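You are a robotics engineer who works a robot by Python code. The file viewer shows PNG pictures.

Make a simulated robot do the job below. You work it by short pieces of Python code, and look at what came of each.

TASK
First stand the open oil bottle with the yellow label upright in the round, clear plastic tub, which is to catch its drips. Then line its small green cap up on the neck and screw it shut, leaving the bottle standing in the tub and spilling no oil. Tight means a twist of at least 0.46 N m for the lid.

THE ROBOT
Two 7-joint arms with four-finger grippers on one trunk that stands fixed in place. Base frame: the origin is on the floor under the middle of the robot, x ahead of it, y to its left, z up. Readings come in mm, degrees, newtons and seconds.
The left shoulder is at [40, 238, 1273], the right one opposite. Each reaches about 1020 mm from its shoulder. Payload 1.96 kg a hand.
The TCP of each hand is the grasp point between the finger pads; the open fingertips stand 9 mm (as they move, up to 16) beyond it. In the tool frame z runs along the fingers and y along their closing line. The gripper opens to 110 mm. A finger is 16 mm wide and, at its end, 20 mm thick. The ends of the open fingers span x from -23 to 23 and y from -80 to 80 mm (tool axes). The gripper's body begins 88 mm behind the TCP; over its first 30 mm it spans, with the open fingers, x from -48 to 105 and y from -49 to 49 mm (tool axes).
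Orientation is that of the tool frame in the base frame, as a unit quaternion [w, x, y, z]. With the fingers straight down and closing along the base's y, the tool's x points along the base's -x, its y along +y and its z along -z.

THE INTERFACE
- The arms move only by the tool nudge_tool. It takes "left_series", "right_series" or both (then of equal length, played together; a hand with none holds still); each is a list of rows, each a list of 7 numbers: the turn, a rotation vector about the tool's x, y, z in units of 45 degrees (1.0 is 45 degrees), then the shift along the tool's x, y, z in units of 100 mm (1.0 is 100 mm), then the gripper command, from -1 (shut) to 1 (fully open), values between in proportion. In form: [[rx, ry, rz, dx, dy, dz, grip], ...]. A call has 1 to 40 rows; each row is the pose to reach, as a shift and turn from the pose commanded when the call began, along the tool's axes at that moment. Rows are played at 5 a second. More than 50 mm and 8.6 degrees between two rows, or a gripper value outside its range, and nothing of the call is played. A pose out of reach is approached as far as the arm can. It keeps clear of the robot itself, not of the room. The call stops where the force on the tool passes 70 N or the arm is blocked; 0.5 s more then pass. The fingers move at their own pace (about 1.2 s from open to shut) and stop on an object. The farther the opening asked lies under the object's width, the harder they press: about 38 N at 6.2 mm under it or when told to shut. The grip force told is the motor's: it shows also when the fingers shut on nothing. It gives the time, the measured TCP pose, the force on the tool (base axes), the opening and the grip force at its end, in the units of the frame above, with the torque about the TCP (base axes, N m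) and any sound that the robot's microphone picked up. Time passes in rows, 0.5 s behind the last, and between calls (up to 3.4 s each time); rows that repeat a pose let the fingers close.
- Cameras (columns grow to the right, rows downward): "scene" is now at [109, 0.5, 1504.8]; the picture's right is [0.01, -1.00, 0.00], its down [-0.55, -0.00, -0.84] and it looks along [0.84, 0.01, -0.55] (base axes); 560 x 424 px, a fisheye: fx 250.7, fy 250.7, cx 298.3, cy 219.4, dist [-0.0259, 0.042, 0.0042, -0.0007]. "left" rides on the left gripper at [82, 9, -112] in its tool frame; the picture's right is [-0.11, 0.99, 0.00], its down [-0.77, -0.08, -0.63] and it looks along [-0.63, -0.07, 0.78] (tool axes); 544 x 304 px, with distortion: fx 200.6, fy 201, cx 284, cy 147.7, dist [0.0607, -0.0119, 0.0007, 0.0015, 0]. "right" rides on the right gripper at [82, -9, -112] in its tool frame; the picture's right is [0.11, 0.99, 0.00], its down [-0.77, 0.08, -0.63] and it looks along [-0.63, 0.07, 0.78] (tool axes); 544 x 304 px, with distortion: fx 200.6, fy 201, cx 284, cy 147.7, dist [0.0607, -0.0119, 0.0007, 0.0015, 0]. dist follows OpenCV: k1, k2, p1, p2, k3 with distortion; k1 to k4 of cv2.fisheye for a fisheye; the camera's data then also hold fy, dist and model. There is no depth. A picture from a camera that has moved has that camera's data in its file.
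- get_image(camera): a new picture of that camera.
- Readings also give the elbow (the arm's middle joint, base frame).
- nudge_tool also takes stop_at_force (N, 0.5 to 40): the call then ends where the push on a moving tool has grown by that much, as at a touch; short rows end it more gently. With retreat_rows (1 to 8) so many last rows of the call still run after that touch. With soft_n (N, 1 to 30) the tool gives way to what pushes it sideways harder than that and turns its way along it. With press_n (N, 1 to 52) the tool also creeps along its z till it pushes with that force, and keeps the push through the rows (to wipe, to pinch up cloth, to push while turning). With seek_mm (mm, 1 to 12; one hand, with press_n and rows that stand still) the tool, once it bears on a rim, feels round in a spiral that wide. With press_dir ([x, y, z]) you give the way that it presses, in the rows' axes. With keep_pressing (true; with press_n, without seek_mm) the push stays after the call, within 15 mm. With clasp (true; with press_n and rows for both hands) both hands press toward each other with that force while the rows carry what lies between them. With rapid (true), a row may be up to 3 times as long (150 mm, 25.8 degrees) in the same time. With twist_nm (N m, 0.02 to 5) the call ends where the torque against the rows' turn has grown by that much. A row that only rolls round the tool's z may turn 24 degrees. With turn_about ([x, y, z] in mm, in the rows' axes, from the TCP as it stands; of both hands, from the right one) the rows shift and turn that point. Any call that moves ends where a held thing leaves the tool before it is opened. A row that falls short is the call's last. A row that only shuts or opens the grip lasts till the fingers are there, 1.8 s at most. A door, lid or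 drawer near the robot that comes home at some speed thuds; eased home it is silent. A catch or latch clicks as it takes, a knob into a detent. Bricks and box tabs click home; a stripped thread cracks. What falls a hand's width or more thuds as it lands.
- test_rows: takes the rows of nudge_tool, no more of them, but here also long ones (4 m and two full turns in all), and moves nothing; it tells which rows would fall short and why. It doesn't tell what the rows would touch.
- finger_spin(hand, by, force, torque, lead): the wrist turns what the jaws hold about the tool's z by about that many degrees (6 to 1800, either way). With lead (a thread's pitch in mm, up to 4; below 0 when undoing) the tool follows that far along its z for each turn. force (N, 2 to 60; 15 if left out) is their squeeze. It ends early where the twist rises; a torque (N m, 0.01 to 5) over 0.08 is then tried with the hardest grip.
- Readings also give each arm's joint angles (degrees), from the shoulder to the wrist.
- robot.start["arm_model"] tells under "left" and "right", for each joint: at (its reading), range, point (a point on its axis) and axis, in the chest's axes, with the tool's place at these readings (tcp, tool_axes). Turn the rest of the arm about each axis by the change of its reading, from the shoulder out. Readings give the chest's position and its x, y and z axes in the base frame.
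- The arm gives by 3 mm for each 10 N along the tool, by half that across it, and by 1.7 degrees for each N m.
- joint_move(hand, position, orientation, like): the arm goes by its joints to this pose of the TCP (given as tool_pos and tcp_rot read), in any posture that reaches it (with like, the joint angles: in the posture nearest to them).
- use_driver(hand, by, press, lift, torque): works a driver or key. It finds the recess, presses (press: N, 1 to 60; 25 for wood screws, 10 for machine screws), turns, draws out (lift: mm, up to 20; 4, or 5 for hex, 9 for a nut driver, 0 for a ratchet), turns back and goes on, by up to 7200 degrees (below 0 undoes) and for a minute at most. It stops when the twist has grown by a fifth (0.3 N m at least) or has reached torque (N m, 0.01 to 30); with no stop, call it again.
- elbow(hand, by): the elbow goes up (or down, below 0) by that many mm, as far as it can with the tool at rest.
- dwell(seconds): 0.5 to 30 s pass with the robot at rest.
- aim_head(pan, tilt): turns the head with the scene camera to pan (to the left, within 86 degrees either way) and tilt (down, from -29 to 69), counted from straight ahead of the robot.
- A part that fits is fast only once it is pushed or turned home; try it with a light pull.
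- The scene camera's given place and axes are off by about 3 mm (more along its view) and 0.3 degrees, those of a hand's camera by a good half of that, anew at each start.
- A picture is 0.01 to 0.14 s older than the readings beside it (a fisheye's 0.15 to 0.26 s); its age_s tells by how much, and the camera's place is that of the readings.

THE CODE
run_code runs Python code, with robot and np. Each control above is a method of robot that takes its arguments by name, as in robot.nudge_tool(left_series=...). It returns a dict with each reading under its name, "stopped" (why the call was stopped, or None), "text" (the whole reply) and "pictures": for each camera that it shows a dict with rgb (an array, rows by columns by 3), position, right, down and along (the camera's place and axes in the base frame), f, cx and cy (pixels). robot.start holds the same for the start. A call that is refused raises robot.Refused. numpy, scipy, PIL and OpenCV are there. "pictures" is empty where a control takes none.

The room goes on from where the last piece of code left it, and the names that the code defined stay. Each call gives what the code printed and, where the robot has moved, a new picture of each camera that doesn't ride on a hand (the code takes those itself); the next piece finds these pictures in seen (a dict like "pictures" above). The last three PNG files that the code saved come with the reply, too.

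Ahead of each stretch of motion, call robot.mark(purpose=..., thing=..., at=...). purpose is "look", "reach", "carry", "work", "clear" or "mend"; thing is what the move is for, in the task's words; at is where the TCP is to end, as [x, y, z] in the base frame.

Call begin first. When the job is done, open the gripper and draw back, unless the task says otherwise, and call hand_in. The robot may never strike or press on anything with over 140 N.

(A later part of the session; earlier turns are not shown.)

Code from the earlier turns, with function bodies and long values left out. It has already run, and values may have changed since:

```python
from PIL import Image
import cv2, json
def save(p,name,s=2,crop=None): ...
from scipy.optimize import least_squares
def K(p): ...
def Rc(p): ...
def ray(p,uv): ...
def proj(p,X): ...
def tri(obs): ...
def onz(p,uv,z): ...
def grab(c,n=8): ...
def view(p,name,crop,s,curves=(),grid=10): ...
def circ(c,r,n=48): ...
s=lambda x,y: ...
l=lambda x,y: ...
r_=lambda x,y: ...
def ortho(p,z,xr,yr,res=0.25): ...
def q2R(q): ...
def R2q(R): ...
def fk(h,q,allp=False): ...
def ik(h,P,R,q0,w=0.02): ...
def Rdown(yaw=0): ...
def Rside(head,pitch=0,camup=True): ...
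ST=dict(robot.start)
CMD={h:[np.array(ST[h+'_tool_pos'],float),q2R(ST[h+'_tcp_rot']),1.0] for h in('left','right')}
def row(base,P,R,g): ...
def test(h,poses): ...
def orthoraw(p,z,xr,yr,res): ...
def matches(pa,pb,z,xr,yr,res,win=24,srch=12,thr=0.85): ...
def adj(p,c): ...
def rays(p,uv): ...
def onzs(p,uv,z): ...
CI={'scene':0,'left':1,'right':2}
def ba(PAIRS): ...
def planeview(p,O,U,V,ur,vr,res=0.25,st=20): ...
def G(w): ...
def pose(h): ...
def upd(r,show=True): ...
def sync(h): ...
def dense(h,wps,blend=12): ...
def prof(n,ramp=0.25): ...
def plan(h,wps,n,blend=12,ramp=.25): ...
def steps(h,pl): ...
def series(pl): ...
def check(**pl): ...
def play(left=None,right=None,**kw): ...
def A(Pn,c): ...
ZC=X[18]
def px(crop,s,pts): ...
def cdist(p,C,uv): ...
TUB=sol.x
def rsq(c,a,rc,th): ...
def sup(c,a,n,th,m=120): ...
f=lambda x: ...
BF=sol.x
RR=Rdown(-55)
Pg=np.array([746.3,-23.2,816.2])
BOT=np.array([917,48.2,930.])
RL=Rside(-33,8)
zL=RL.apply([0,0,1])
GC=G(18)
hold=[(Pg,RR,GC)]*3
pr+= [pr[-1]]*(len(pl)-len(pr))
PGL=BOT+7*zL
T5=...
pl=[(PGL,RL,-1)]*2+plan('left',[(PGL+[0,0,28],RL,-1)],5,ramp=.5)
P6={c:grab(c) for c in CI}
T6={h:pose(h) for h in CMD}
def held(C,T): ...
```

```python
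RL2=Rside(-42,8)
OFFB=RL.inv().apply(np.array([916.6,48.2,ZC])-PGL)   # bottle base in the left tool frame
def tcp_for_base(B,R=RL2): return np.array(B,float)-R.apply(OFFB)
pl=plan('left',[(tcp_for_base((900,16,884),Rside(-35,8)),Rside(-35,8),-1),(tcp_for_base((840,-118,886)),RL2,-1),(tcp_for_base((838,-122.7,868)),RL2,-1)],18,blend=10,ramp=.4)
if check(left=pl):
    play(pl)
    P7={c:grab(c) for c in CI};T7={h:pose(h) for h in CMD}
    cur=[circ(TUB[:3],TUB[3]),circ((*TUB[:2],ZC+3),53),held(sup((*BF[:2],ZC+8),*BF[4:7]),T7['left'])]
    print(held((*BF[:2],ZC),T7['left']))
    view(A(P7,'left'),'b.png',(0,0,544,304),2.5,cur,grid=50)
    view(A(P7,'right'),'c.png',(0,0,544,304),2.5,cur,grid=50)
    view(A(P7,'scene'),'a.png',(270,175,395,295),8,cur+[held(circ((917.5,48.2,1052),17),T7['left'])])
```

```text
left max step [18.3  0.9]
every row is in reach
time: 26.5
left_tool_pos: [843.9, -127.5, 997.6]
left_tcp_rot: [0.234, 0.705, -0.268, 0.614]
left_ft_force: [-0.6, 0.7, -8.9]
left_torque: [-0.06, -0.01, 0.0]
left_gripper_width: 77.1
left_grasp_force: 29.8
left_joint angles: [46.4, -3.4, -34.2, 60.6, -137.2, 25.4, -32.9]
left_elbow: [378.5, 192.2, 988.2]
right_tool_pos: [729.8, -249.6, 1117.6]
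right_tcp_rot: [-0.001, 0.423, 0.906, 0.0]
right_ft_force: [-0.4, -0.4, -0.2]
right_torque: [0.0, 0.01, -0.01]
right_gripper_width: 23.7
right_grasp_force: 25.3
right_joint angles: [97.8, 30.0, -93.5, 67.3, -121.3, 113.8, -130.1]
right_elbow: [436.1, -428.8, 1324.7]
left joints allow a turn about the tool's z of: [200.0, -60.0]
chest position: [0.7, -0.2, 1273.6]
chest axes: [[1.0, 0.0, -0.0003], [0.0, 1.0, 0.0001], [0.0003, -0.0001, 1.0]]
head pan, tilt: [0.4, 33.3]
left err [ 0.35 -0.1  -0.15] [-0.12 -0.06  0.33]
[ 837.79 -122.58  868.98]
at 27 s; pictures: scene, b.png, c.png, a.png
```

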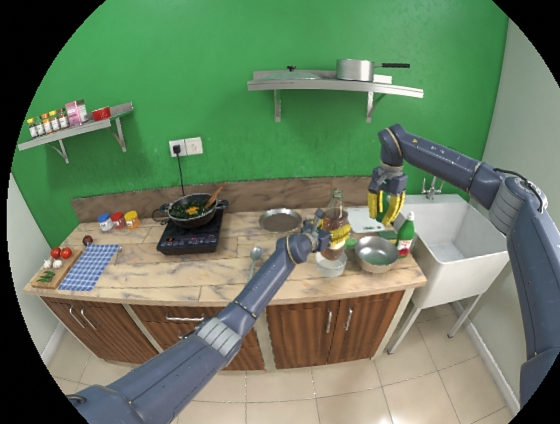

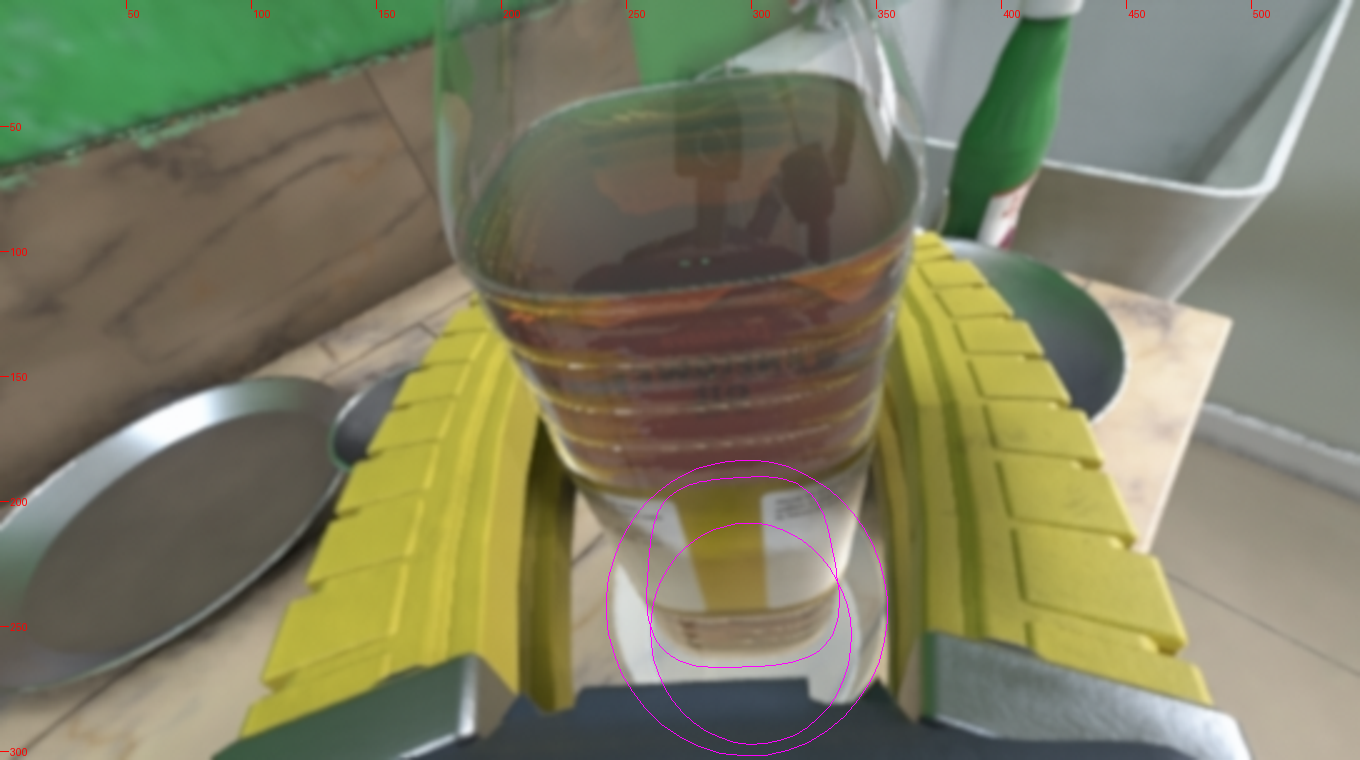

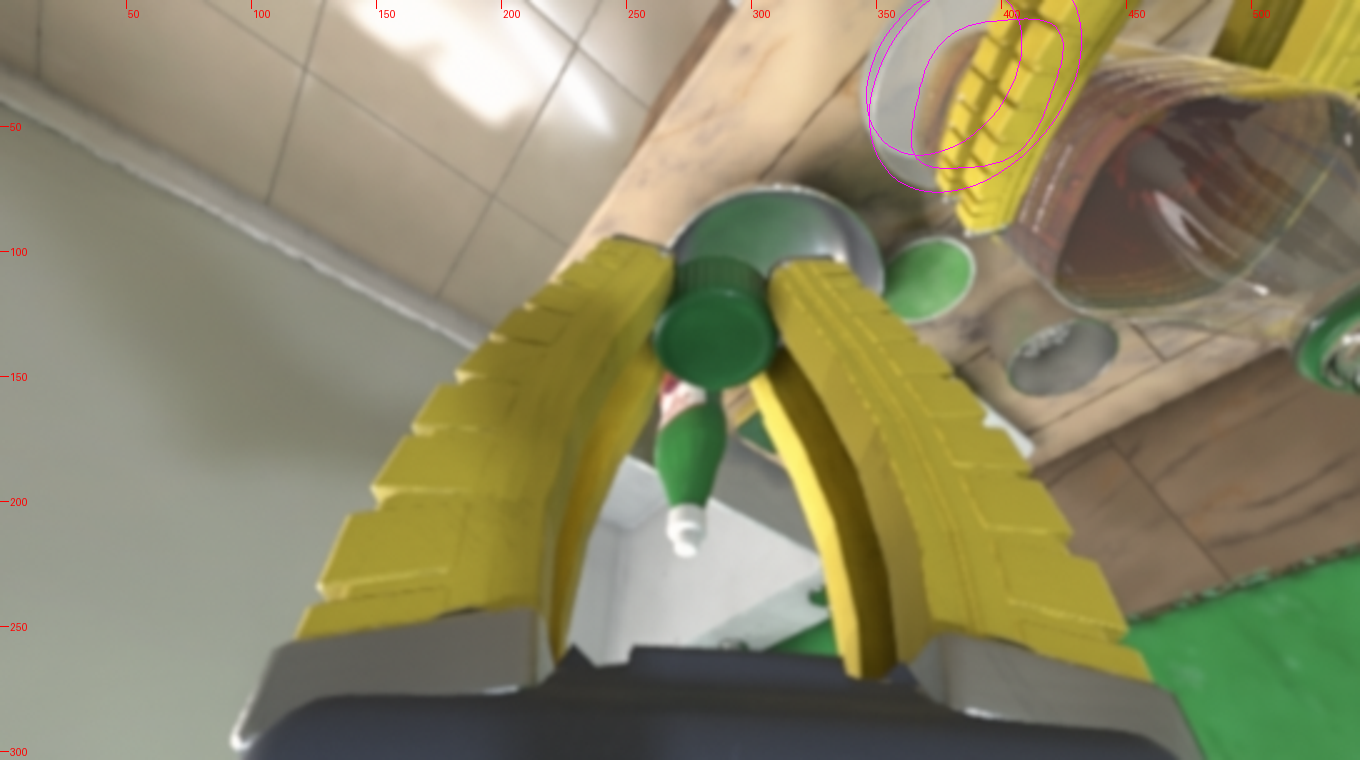

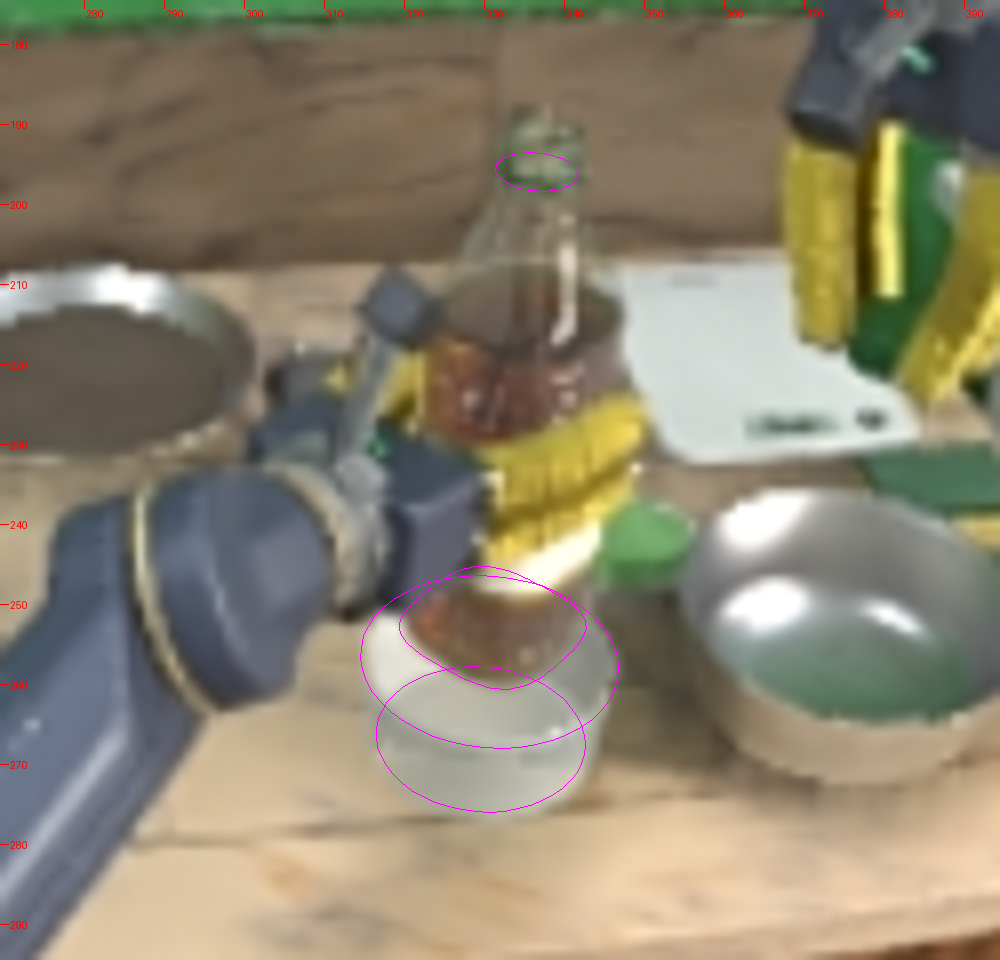

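```python
pl=plan('left',[(tcp_for_base((836,-123,812)),RL2,-1),(tcp_for_base((801,-127.5,809)),RL2,-1)],14,blend=5,ramp=.35)
if check(left=pl):
    robot.mark(purpose='carry',thing='open oil bottle with the yellow label',at=tcp_for_base((805,-127,802)).tolist())
    r=play(pl)
    F=np.array(r['left_ft_force'])
    if not r['stopped'] and F[2]<-6 and np.hypot(*F[:2])<4:
        a=tcp_for_base((804,-127,806));
        pl=[(a,RL2,-1)]+[(tcp_for_base((805,-127,z)),RL2,-1) for z in np.arange(805,796.5,-1.0)]
        play(pl,stop_at_force=5)
    P8={c:grab(c) for c in CI};T8={h:pose(h) for h in CMD}
    cur=[circ(TUB[:3],TUB[3])]
    print(held((*BF[:2],ZC),T8['left']))
    view(A(P8,'left'),'b.png',(0,0,544,304),2.5,cur,grid=50)
    view(A(P8,'right'),'c.png',(0,0,544,304),2.5,cur,grid=50)
    view(A(P8,'scene'),'a.png',(270,175,395,295),8,cur+[held(circ((917.5,48.2,1052),17),T8['left'])])
```

```text
left max step [8.7 0. ]
every row is in reach
time: 29.6
left_tool_pos: [807.2, -132.7, 939.7]
left_tcp_rot: [0.234, 0.705, -0.269, 0.613]
left_ft_force: [0.7, 0.1, -8.6]
left_torque: [-0.03, -0.06, -0.02]
left_gripper_width: 77.1
left_grasp_force: 29.2
left_joint angles: [39.3, -3.7, -33.5, 63.5, -136.7, 22.5, -36.4]
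left_elbow: [340.6, 191.6, 951.3]
right_tool_pos: [729.7, -249.7, 1117.6]
right_tcp_rot: [-0.001, 0.423, 0.906, 0.001]
right_ft_force: [-0.2, 0.0, 0.2]
right_torque: [0.0, 0.01, 0.0]
right_gripper_width: 23.7
right_grasp_force: 24.9
right_joint angles: [97.8, 30.0, -93.5, 67.3, -121.3, 113.8, -130.1]
right_elbow: [436.1, -428.8, 1324.7]
left joints allow a turn about the tool's z of: [190.0, -50.0]
chest position: [0.6, -0.2, 1273.6]
chest axes: [[1.0, 0.0, -0.0003], [0.0, 1.0, 0.0001], [0.0003, -0.0001, 1.0]]
head pan, tilt: [0.4, 33.3]
left err [ 0.65 -0.5   0.95] [-0.02 -0.01  0.22]
time: 31.9
left_tool_pos: [811.0, -132.5, 930.7]
left_tcp_rot: [0.235, 0.705, -0.269, 0.612]
left_ft_force: [0.1, 0.1, -7.8]
left_torque: [-0.09, 0.0, -0.02]
left_gripper_width: 77.1
left_grasp_force: 29.8
left_joint angles: [40.2, -3.4, -34.9, 61.2, -132.6, 20.4, -38.1]
left_elbow: [345.4, 194.0, 952.7]
right_tool_pos: [729.7, -249.7, 1117.6]
right_tcp_rot: [-0.001, 0.423, 0.906, 0.001]
right_ft_force: [-0.6, -0.5, -0.9]
right_torque: [-0.01, -0.01, 0.01]
right_gripper_width: 23.7
right_grasp_force: 24.6
right_joint angles: [97.8, 30.0, -93.5, 67.3, -121.3, 113.8, -130.1]
right_elbow: [437.3, -432.3, 1326.2]
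left joints allow a turn about the tool's z of: [190.0, -60.0]
chest position: [0.6, -0.2, 1273.6]
chest axes: [[1.0, 0.0, -0.0003], [0.0, 1.0, 0.0001], [0.0003, -0.0001, 1.0]]
head pan, tilt: [0.4, 33.3]
stopped in row 9 (left hand): the force on the tool changed by as much as was asked; the commanded pose now lies on the row's line, as far along as the tool got
left err [0. 0. 0.] [0. 0. 0.]
[ 804.53 -127.44  802.1 ]
at 32 s; pictures: scene, b.png, c.png, a.png
```

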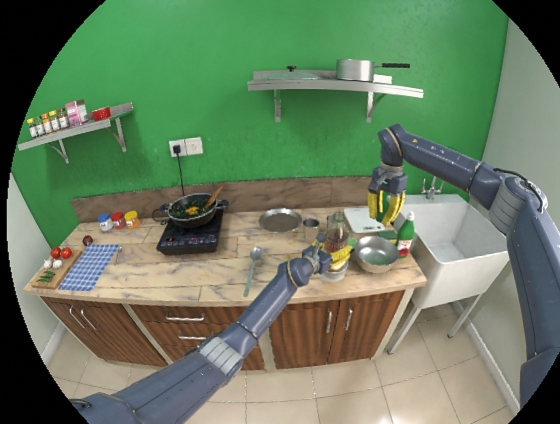

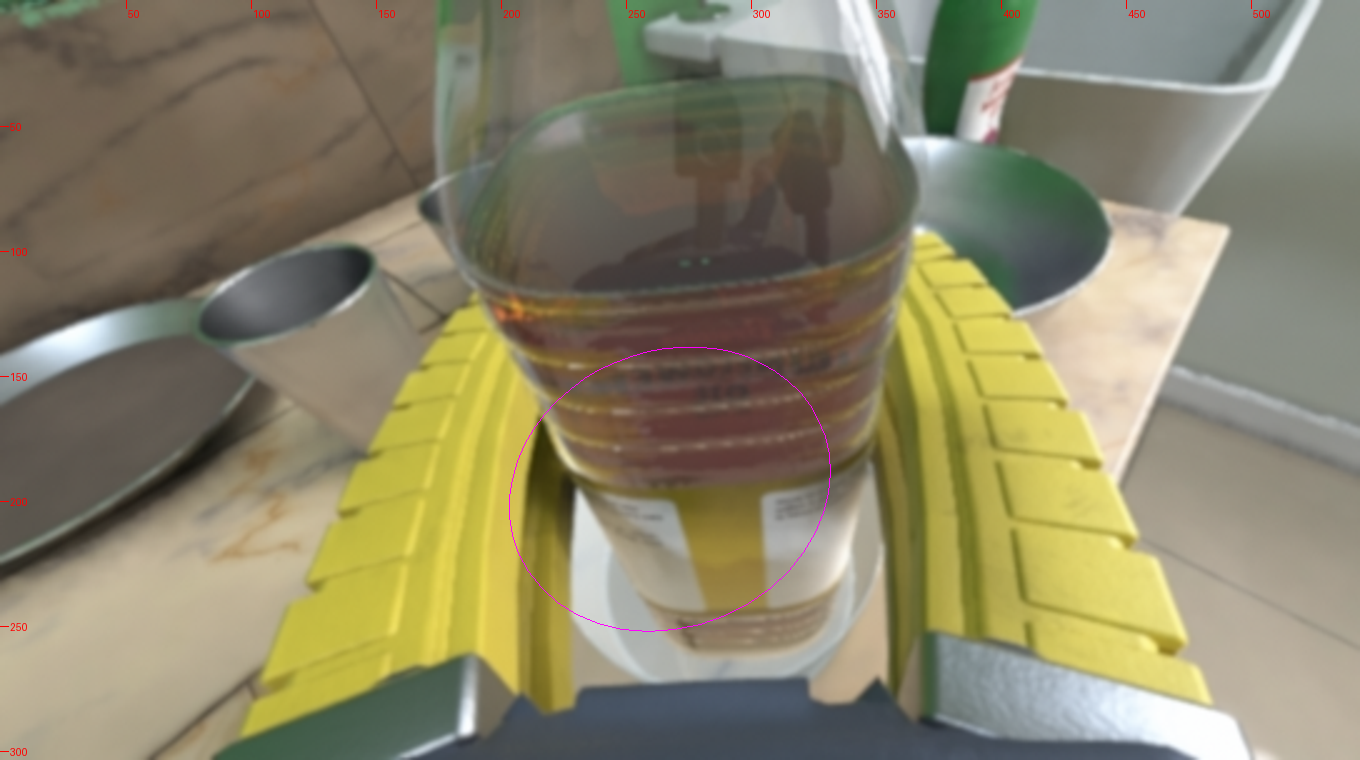

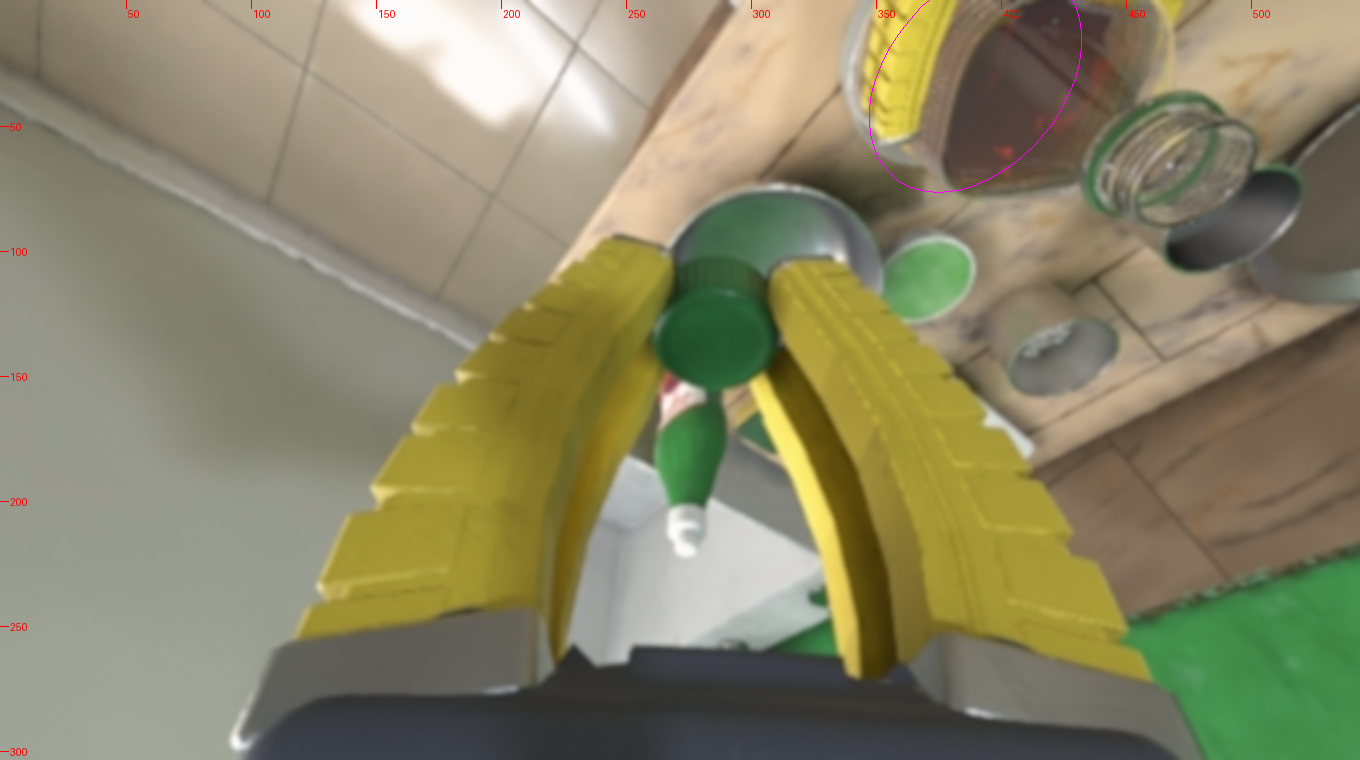

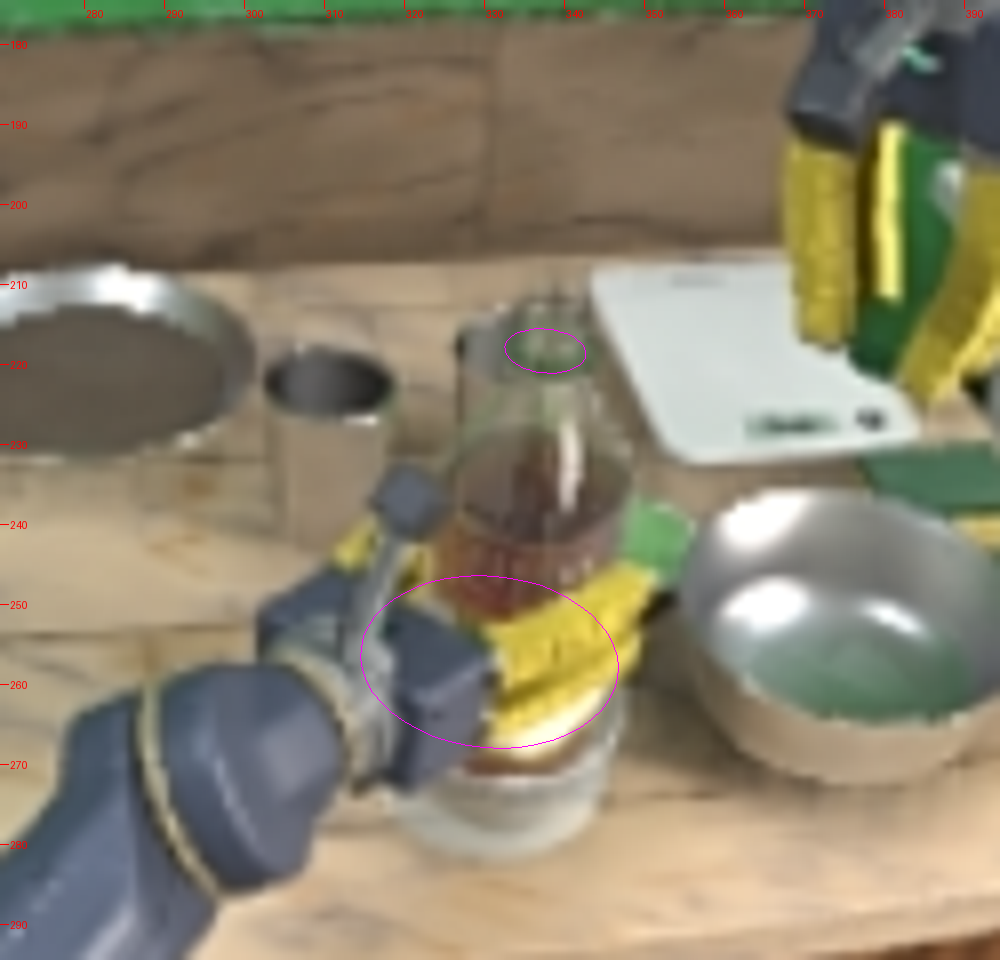

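```python
PL,RL3=CMD['left'][0]-[0,0,1.4],CMD['left'][1]
play([(PL,RL3,-1),(PL,RL3,G(90)),(PL,RL3,G(90))])
P9={c:grab(c) for c in CI};T9={h:pose(h) for h in CMD}
view(A(P9,'left'),'b.png',(0,0,544,304),2.5,grid=50)
view(A(P9,'right'),'c.png',(420,25,520,100),12)
view(A(P9,'scene'),'a.png',(315,200,365,240),20)
```

```text
time: 33.2
left_tool_pos: [811.1, -133.2, 931.0]
left_tcp_rot: [0.235, 0.705, -0.268, 0.613]
left_ft_force: [0.8, 0.3, -0.1]
left_mean force: [-0.05, -0.14, 0.03]
left_torque: [-0.02, 0.01, 0.04]
left_gripper_width: 90.6
left_grasp_force: 1.5
left_joint angles: [40.3, -3.4, -35.2, 60.8, -131.9, 20.0, -38.4]
left_elbow: [343.1, 195.9, 952.7]
right_tool_pos: [729.4, -249.6, 1117.9]
right_tcp_rot: [-0.001, 0.423, 0.906, 0.0]
right_ft_force: [-0.3, -0.7, 0.3]
right_mean force: [0.23, 0.16, -0.26]
right_torque: [-0.01, 0.02, 0.0]
right_gripper_width: 23.7
right_grasp_force: 25.2
right_joint angles: [97.8, 30.0, -93.5, 67.3, -121.3, 113.8, -130.1]
right_elbow: [437.3, -432.3, 1326.2]
left joints allow a turn about the tool's z of: [190.0, -60.0]
chest position: [0.3, -0.1, 1273.6]
chest axes: [[1.0, 0.0, 0.0], [0.0, 1.0, 0.0], [0.0, 0.0, 1.0]]
head pan, tilt: [0.4, 33.3]
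left err [ 0.1 -0.7  1.7] [-0.1  -0.05  0.11]
at 33 s; pictures: scene, b.png, c.png, a.png
```

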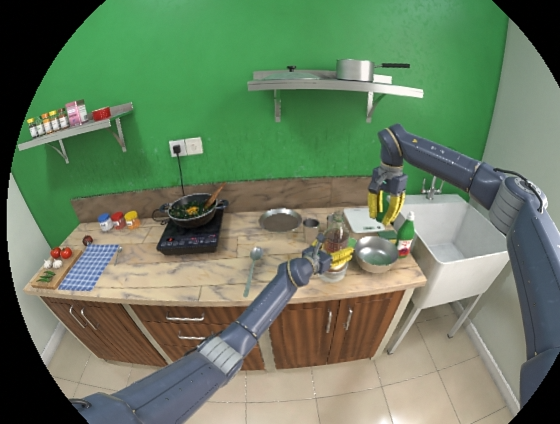

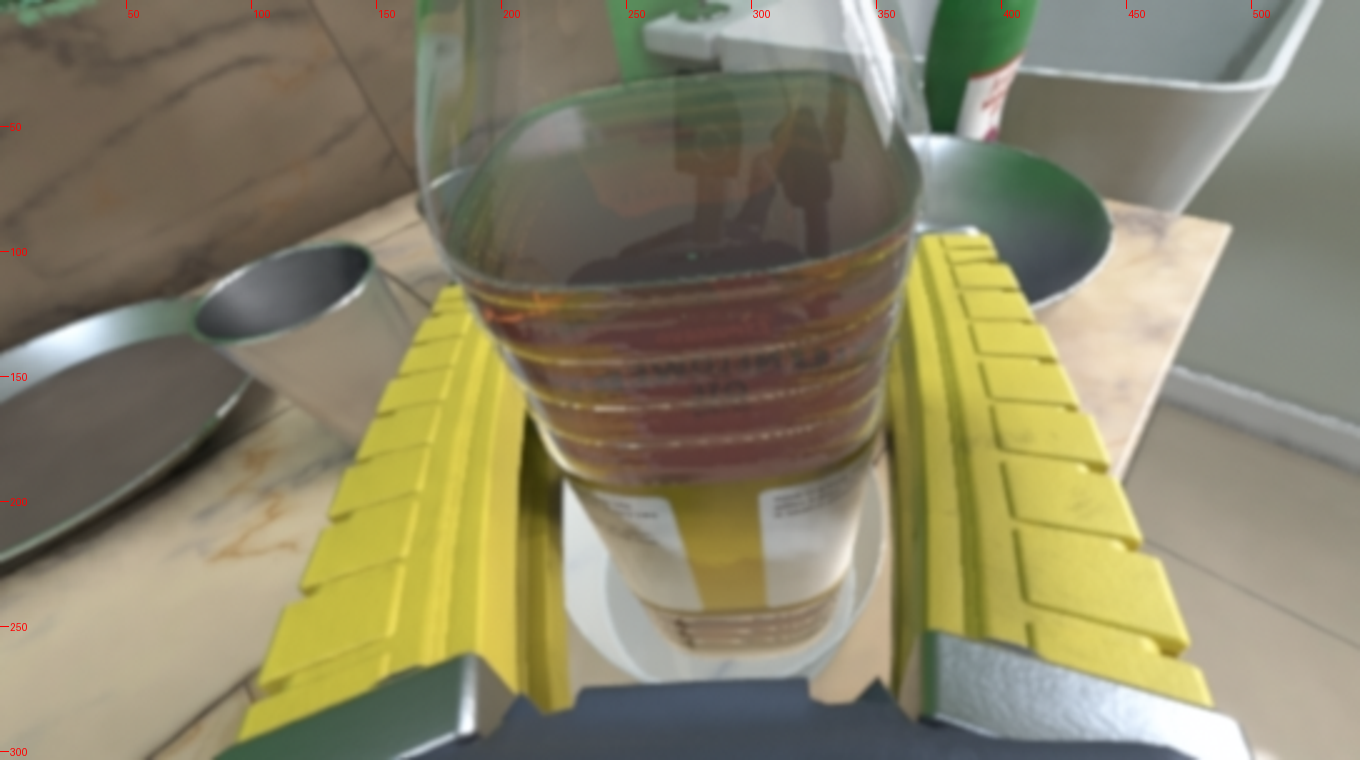

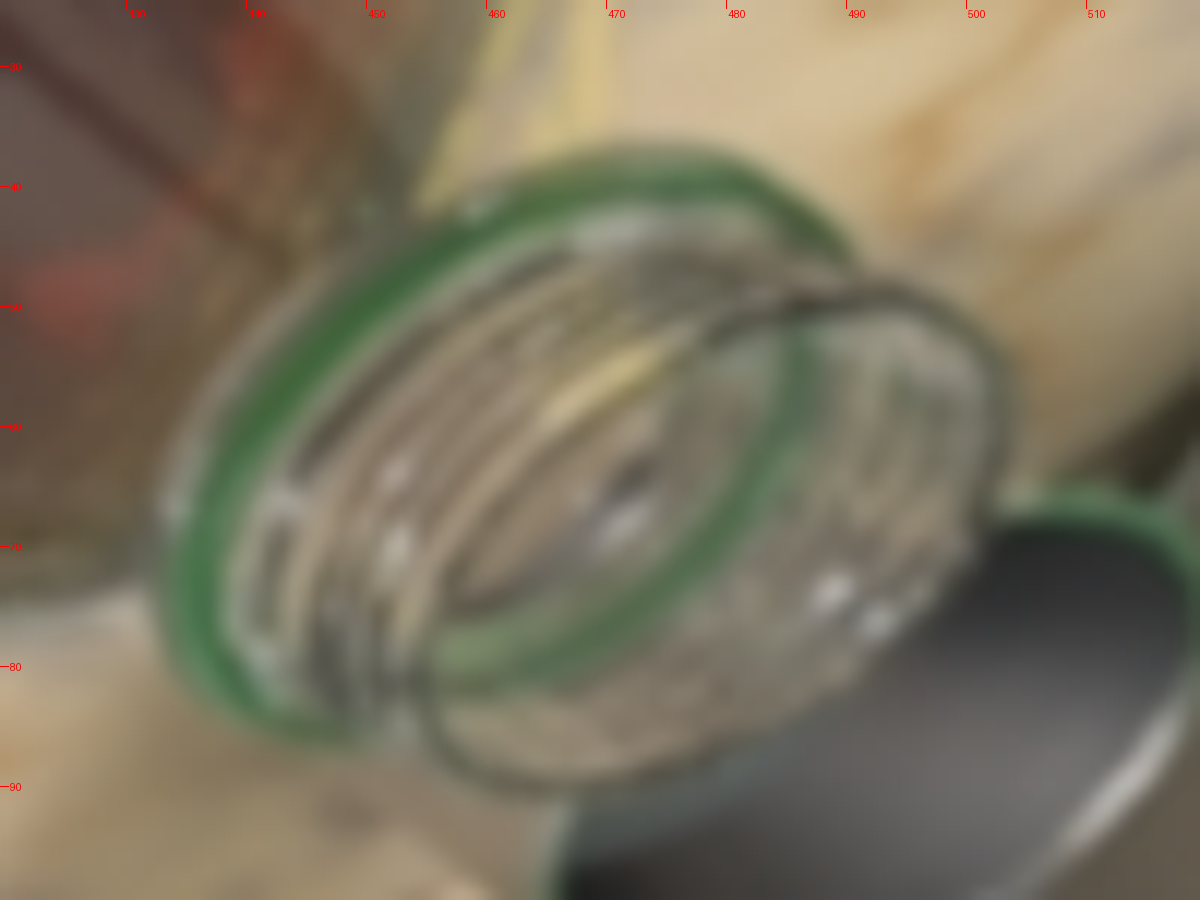

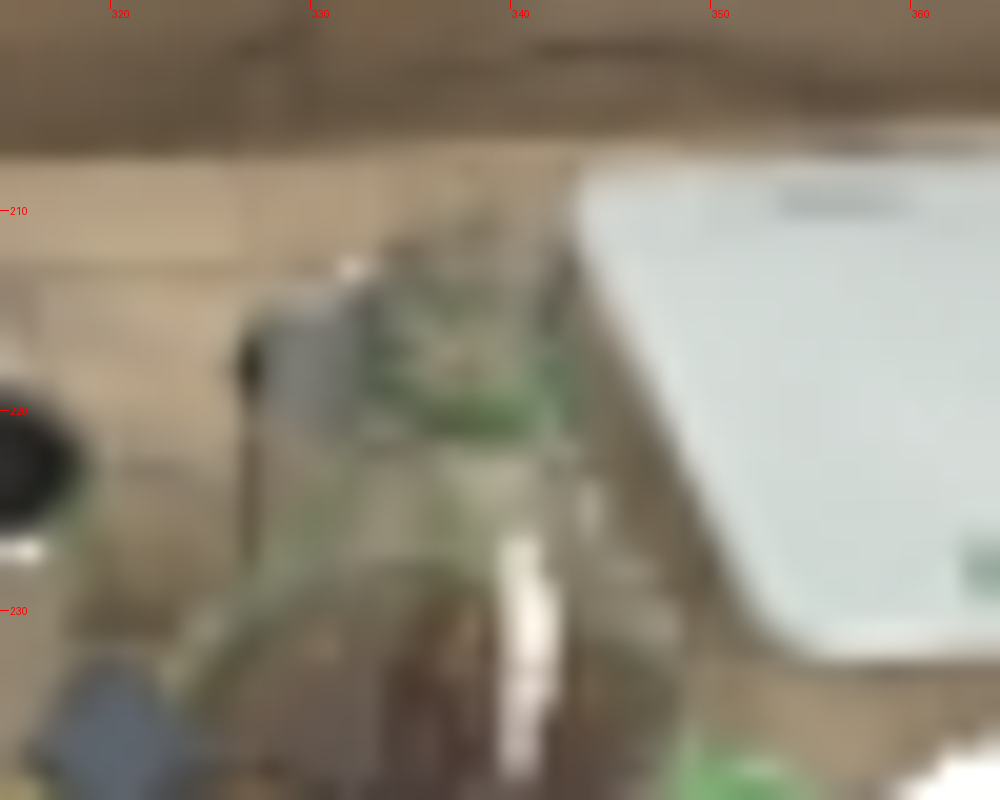

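```python
R9,S9=A(P9,'right'),A(P9,'scene')
rim=px((420,25),12,[(420,690),(450,770),(560,803),(720,768),(880,660),(980,530),(1015,420),(975,315),(880,277),(740,300),(560,405),(440,545)])
sol=least_squares(lambda x:cdist(R9,circ((x[0],x[1],1074),x[2],120),rim),[805,-127,14]);print(sol.x,sol.fun)
uv_rim=proj(R9,(*sol.x[:2],1074))[0]
gr=px((420,25),12,[(190,590),(230,690),(330,730),(500,675),(680,575),(790,410),(820,245),(700,180),(560,195),(400,275),(255,425)])
sol=least_squares(lambda x:cdist(R9,circ((x[0],x[1],1055),x[2],120),gr),[805,-127,16]);print(sol.x,sol.fun)
uv_ring=proj(R9,(*sol.x[:2],1055))[0]
RING9=tri([(R9,uv_ring),(S9,px((315,200),20,[(468,360)])[0])]);print(RING9)
def shift(pa,pb,crop):
    a,b=[cv2.cvtColor(p['rgb'],cv2.COLOR_RGB2LAB)[...,1].astype(np.float32) for p in(pa,pb)]
    T=a[crop[1]:crop[3],crop[0]:crop[2]];k=12
    c=cv2.matchTemplate(b[crop[1]-k:crop[3]+k,crop[0]-k:crop[2]+k],T,cv2.TM_CCOEFF_NORMED);v,u=np.unravel_index(c.argmax(),c.shape)
    du=.5*(c[v,u-1]-c[v,u+1])/(c[v,u-1]-2*c[v,u]+c[v,u+1]);dv=.5*(c[v-1,u]-c[v+1,u])/(c[v-1,u]-2*c[v,u]+c[v+1,u])
    return np.array([u+du-k,v+dv-k])
d=shift(P9['right'],P8['right'],(430,33,494,90));print(d,onz(R9,uv_ring+d,1055)-onz(R9,uv_ring,1055))
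rows=[ortho(A(Pn,'left'),938.2,(745,865),(-187,-67),0.2) for Pn in(P8,P9)]
Image.fromarray(np.hstack(rows)).save('o.png')
```

```text
[ 807.95 -126.84   15.44] [-1.51 -0.18  0.52  1.07  0.67 -0.14 -0.66 -0.64  0.37  0.81  0.81  0.45]
[ 808.49 -126.87   17.68] [ 0.1   0.28  0.52 -1.1   0.22 -0.7   0.91 -0.31 -0.24 -0.09 -0.32]
(array([ 805.98, -127.99, 1058.38]), [array([0.26, 0.02]), array([0.03, 0.04])])
[-0.34 -0.83] [-0.91  0.01  0.  ]
at 33 s; pictures: o.png
```

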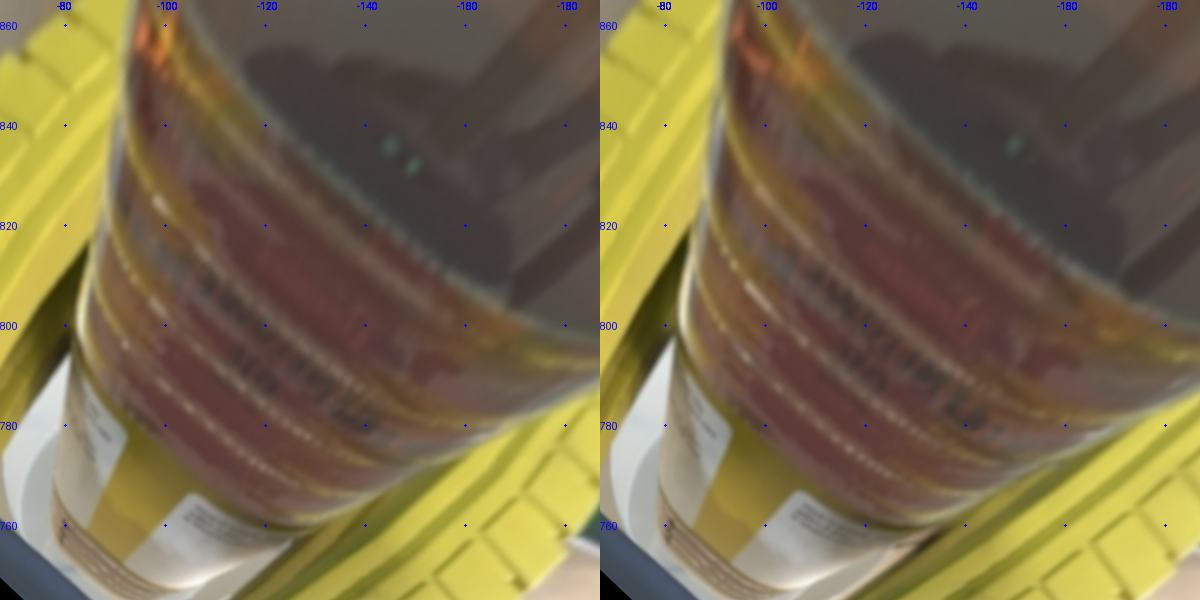

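```python
RR=Rdown(-45)
pr=plan('right',[((806.3,-128.3,1134),RR,GC)],11,ramp=.45)
GB=G(71)
pl=[(PL,RL3,G(w)) for w in(90,90,90,84,78,74,71,71,71,71,71)]
if check(left=pl,right=pr):
    robot.mark(purpose='carry',thing='small green cap',at=[806,-128,1088])
    play(pl,pr)
    P10={c:grab(c) for c in CI};T10={h:pose(h) for h in CMD}
    P,R=pose('right')
    view(A(P10,'right'),'c.png',(235,50,340,165),9,[circ(P,17.7),circ(P-[0,0,16.5],17.7),circ((*P[:2],1077),15),circ((*P[:2],1058),17.3)])
    view(A(P10,'right'),'b.png',(255,55,325,115),16)
    view(A(P10,'scene'),'a.png',(315,180,365,230),20,[circ(P,17.7),circ(P-[0,0,16.5],17.7),circ((*P[:2],1058),17.3)])
```

```text
left max step [0. 0.]
right max step [19.4  0.7]
every row is in reach
time: 35.8
left_tool_pos: [811.2, -133.5, 931.1]
left_tcp_rot: [0.238, 0.702, -0.271, 0.614]
left_ft_force: [1.7, -0.1, 0.1]
left_torque: [-0.02, -0.03, 0.0]
left_gripper_width: 76.7
left_grasp_force: 32.2
left_joint angles: [40.7, -3.0, -36.2, 60.5, -129.6, 19.3, -39.4]
left_elbow: [348.1, 197.3, 955.8]
right_tool_pos: [804.5, -127.4, 1132.7]
right_tcp_rot: [0.002, 0.385, 0.923, 0.003]
right_ft_force: [0.1, 0.3, 0.6]
right_torque: [0.01, -0.03, 0.04]
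right_gripper_width: 23.7
right_grasp_force: 25.3
right_joint angles: [98.2, 5.1, -97.3, 30.3, -118.0, 114.5, -147.5]
right_elbow: [480.8, -245.4, 1331.8]
left joints allow a turn about the tool's z of: [190.0, -60.0]
right joints allow a turn about the tool's z of: [330.0, -20.0]
chest position: [0.4, -0.1, 1273.6]
chest axes: [[1.0, 0.0, -0.0001], [0.0, 1.0, 0.0], [0.0001, 0.0, 1.0]]
head pan, tilt: [0.4, 33.3]
left err [ 0.2 -1.   1.8] [-0.24 -0.33 -0.41]
right err [-1.8  0.9 -1.3] [ 0.23 -0.34 -0.28]
at 36 s; pictures: scene, c.png, b.png, a.png
```

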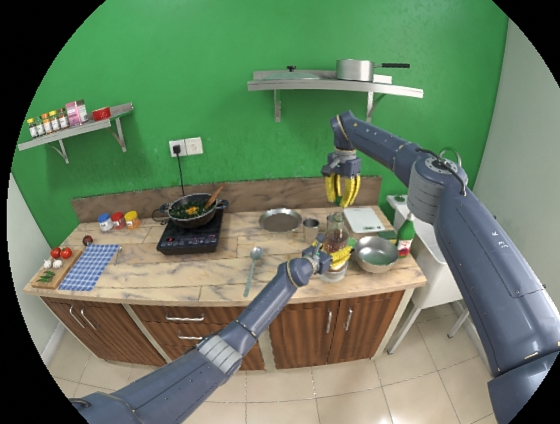

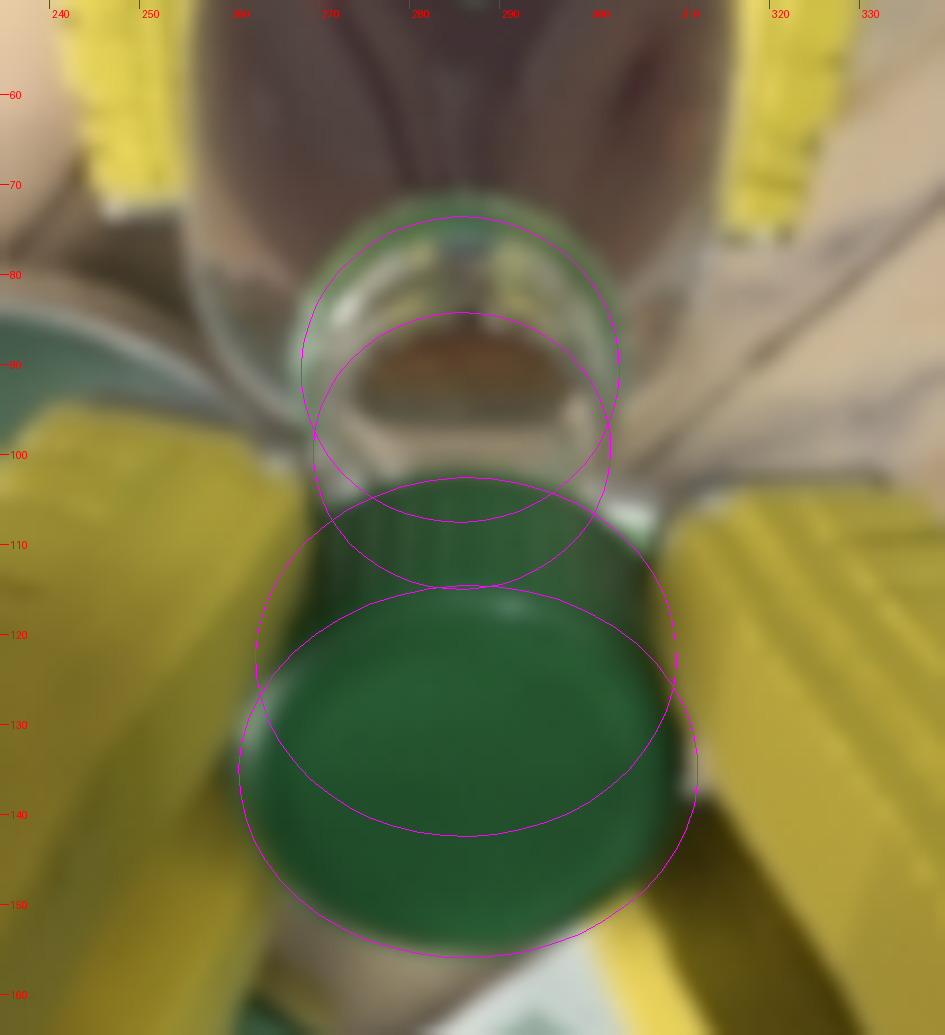

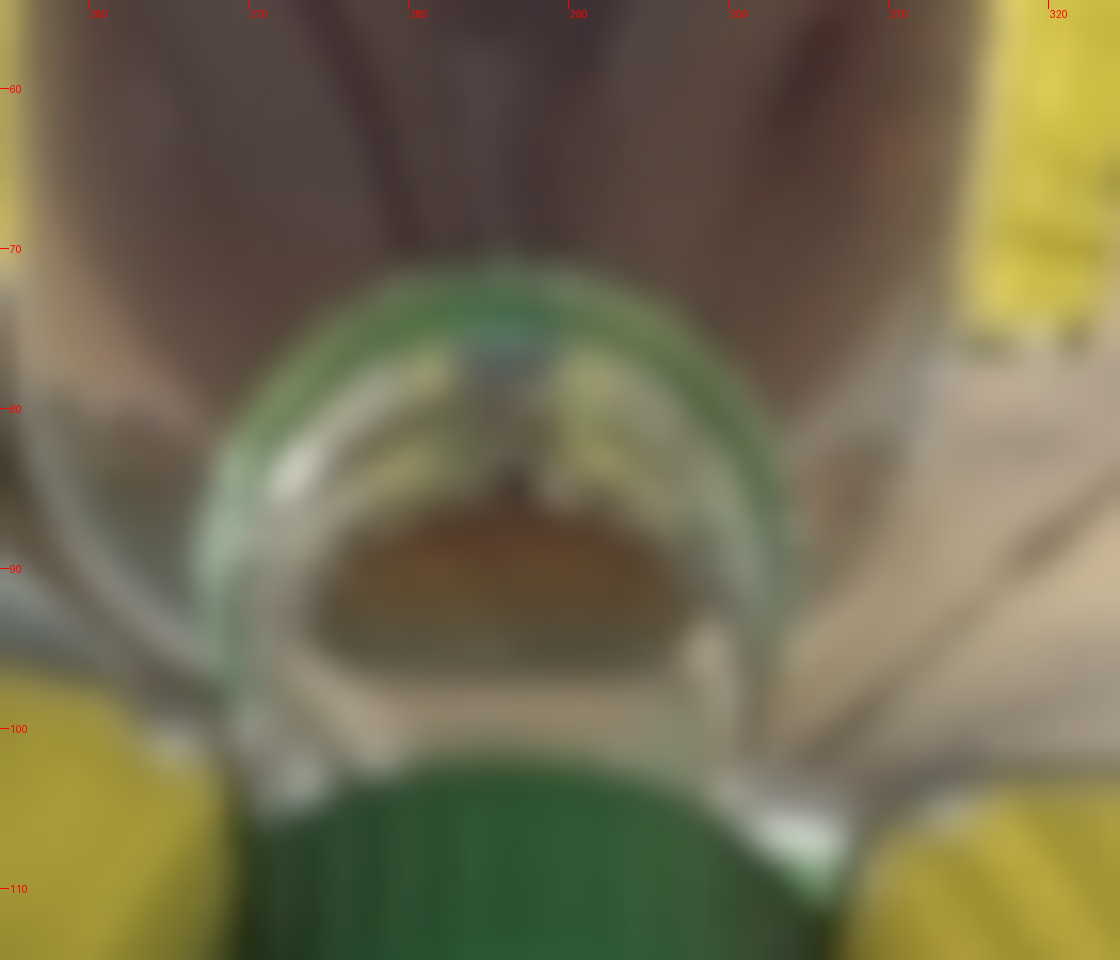

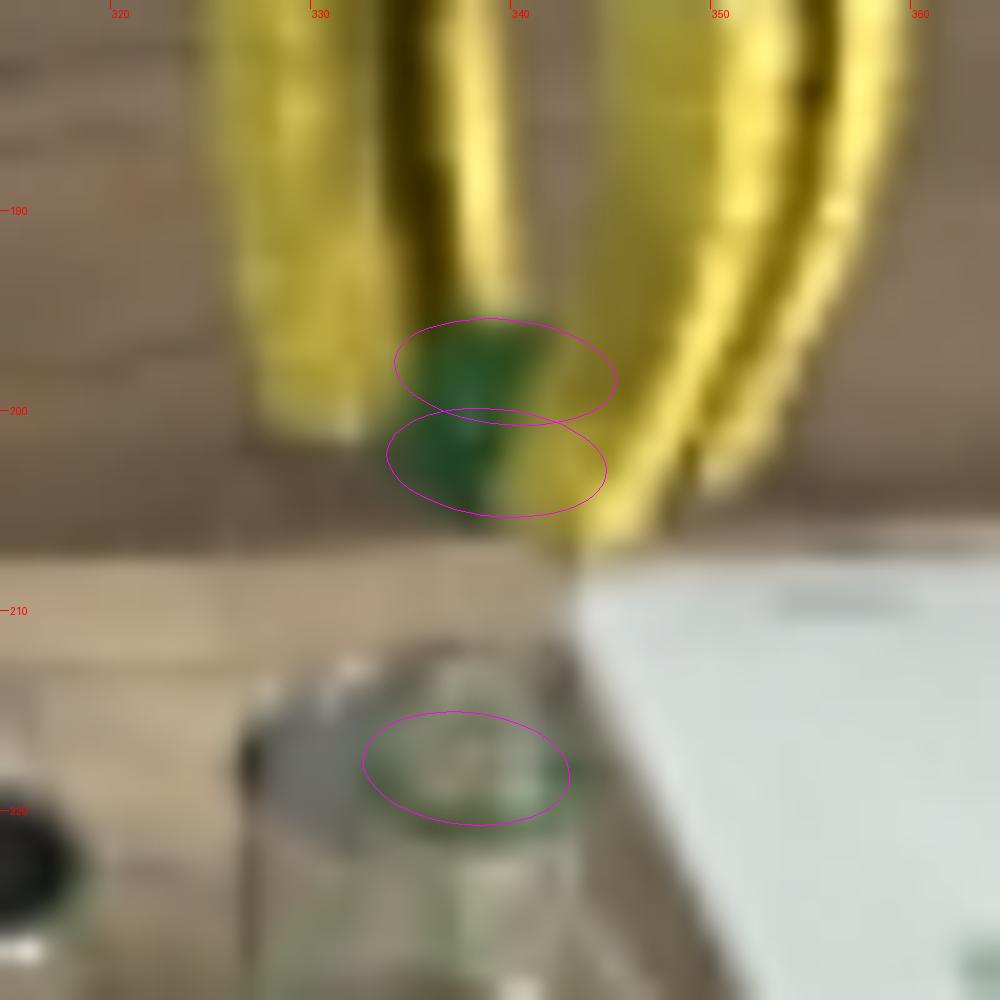

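```python
R10,S10=A(P10,'right'),A(P10,'scene')
gr10=px((255,55),16,[(228,620),(228,520),(275,410),(370,335),(500,308),(620,325),(715,395),(770,500),(772,600)])
R8=A(P8,'right')
for Ra,g in((R9,gr),(R8,gr+d)):
    sol=least_squares(lambda x:np.r_[cdist(Ra,circ(x[:3],x[3],120),g),cdist(R10,circ(x[:3],x[3],120),gr10)],[805,-127,1057,17]);print('ring',sol.x,sol.fun)
RING=sol.x
print('scene',proj(S10,RING[:3]),px((315,180),20,[(478,783)]))
sol=least_squares(lambda x:cdist(R8,circ((*RING[:2],x[0]),x[1],120),rim+d),[1075,15]);print('rim',sol.x,sol.fun);RIM=sol.x
P,R=pose('right');print(P,R.inv().apply(R10['position']-P))
print(fk('right',ST['right_joint angles'])[0])
ims=[ortho(R10,z,(770,840),(-162,-92),0.12) for z in (RING[2],P[2])]
Image.fromarray(np.hstack(ims)).save('o.png')
view(R10,'b.png',(250,95,320,165),14)
```

```text
ring [ 805.47 -127.93 1058.24   17.49] [-0.1   0.44  0.84 -0.78  0.45 -0.68  0.35 -1.18 -1.01 -0.73 -0.81 -0.65  0.03  0.89  1.11  0.93  1.24  0.77  0.01 -0.93]
ring [ 805.36 -127.88 1057.42   17.42] [ 0.03  0.41  0.72 -0.91  0.38 -0.64  0.57 -0.92 -0.79 -0.54 -0.62 -0.53 -0.03  0.66  0.77  0.55  0.91  0.57 -0.   -0.76]
scene [[337.93 217.88]] [[338.4  218.65]]
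rim [1075.94   15.17] [-1.46 -0.18  0.48  1.03  0.66 -0.11 -0.62 -0.64  0.33  0.77  0.8   0.48]
[ 804.5 -127.4 1132.7] [  82.15  -10.01 -112.93]
[ 804.99 -129.12 1133.05]
at 36 s; pictures: o.png, b.png
```

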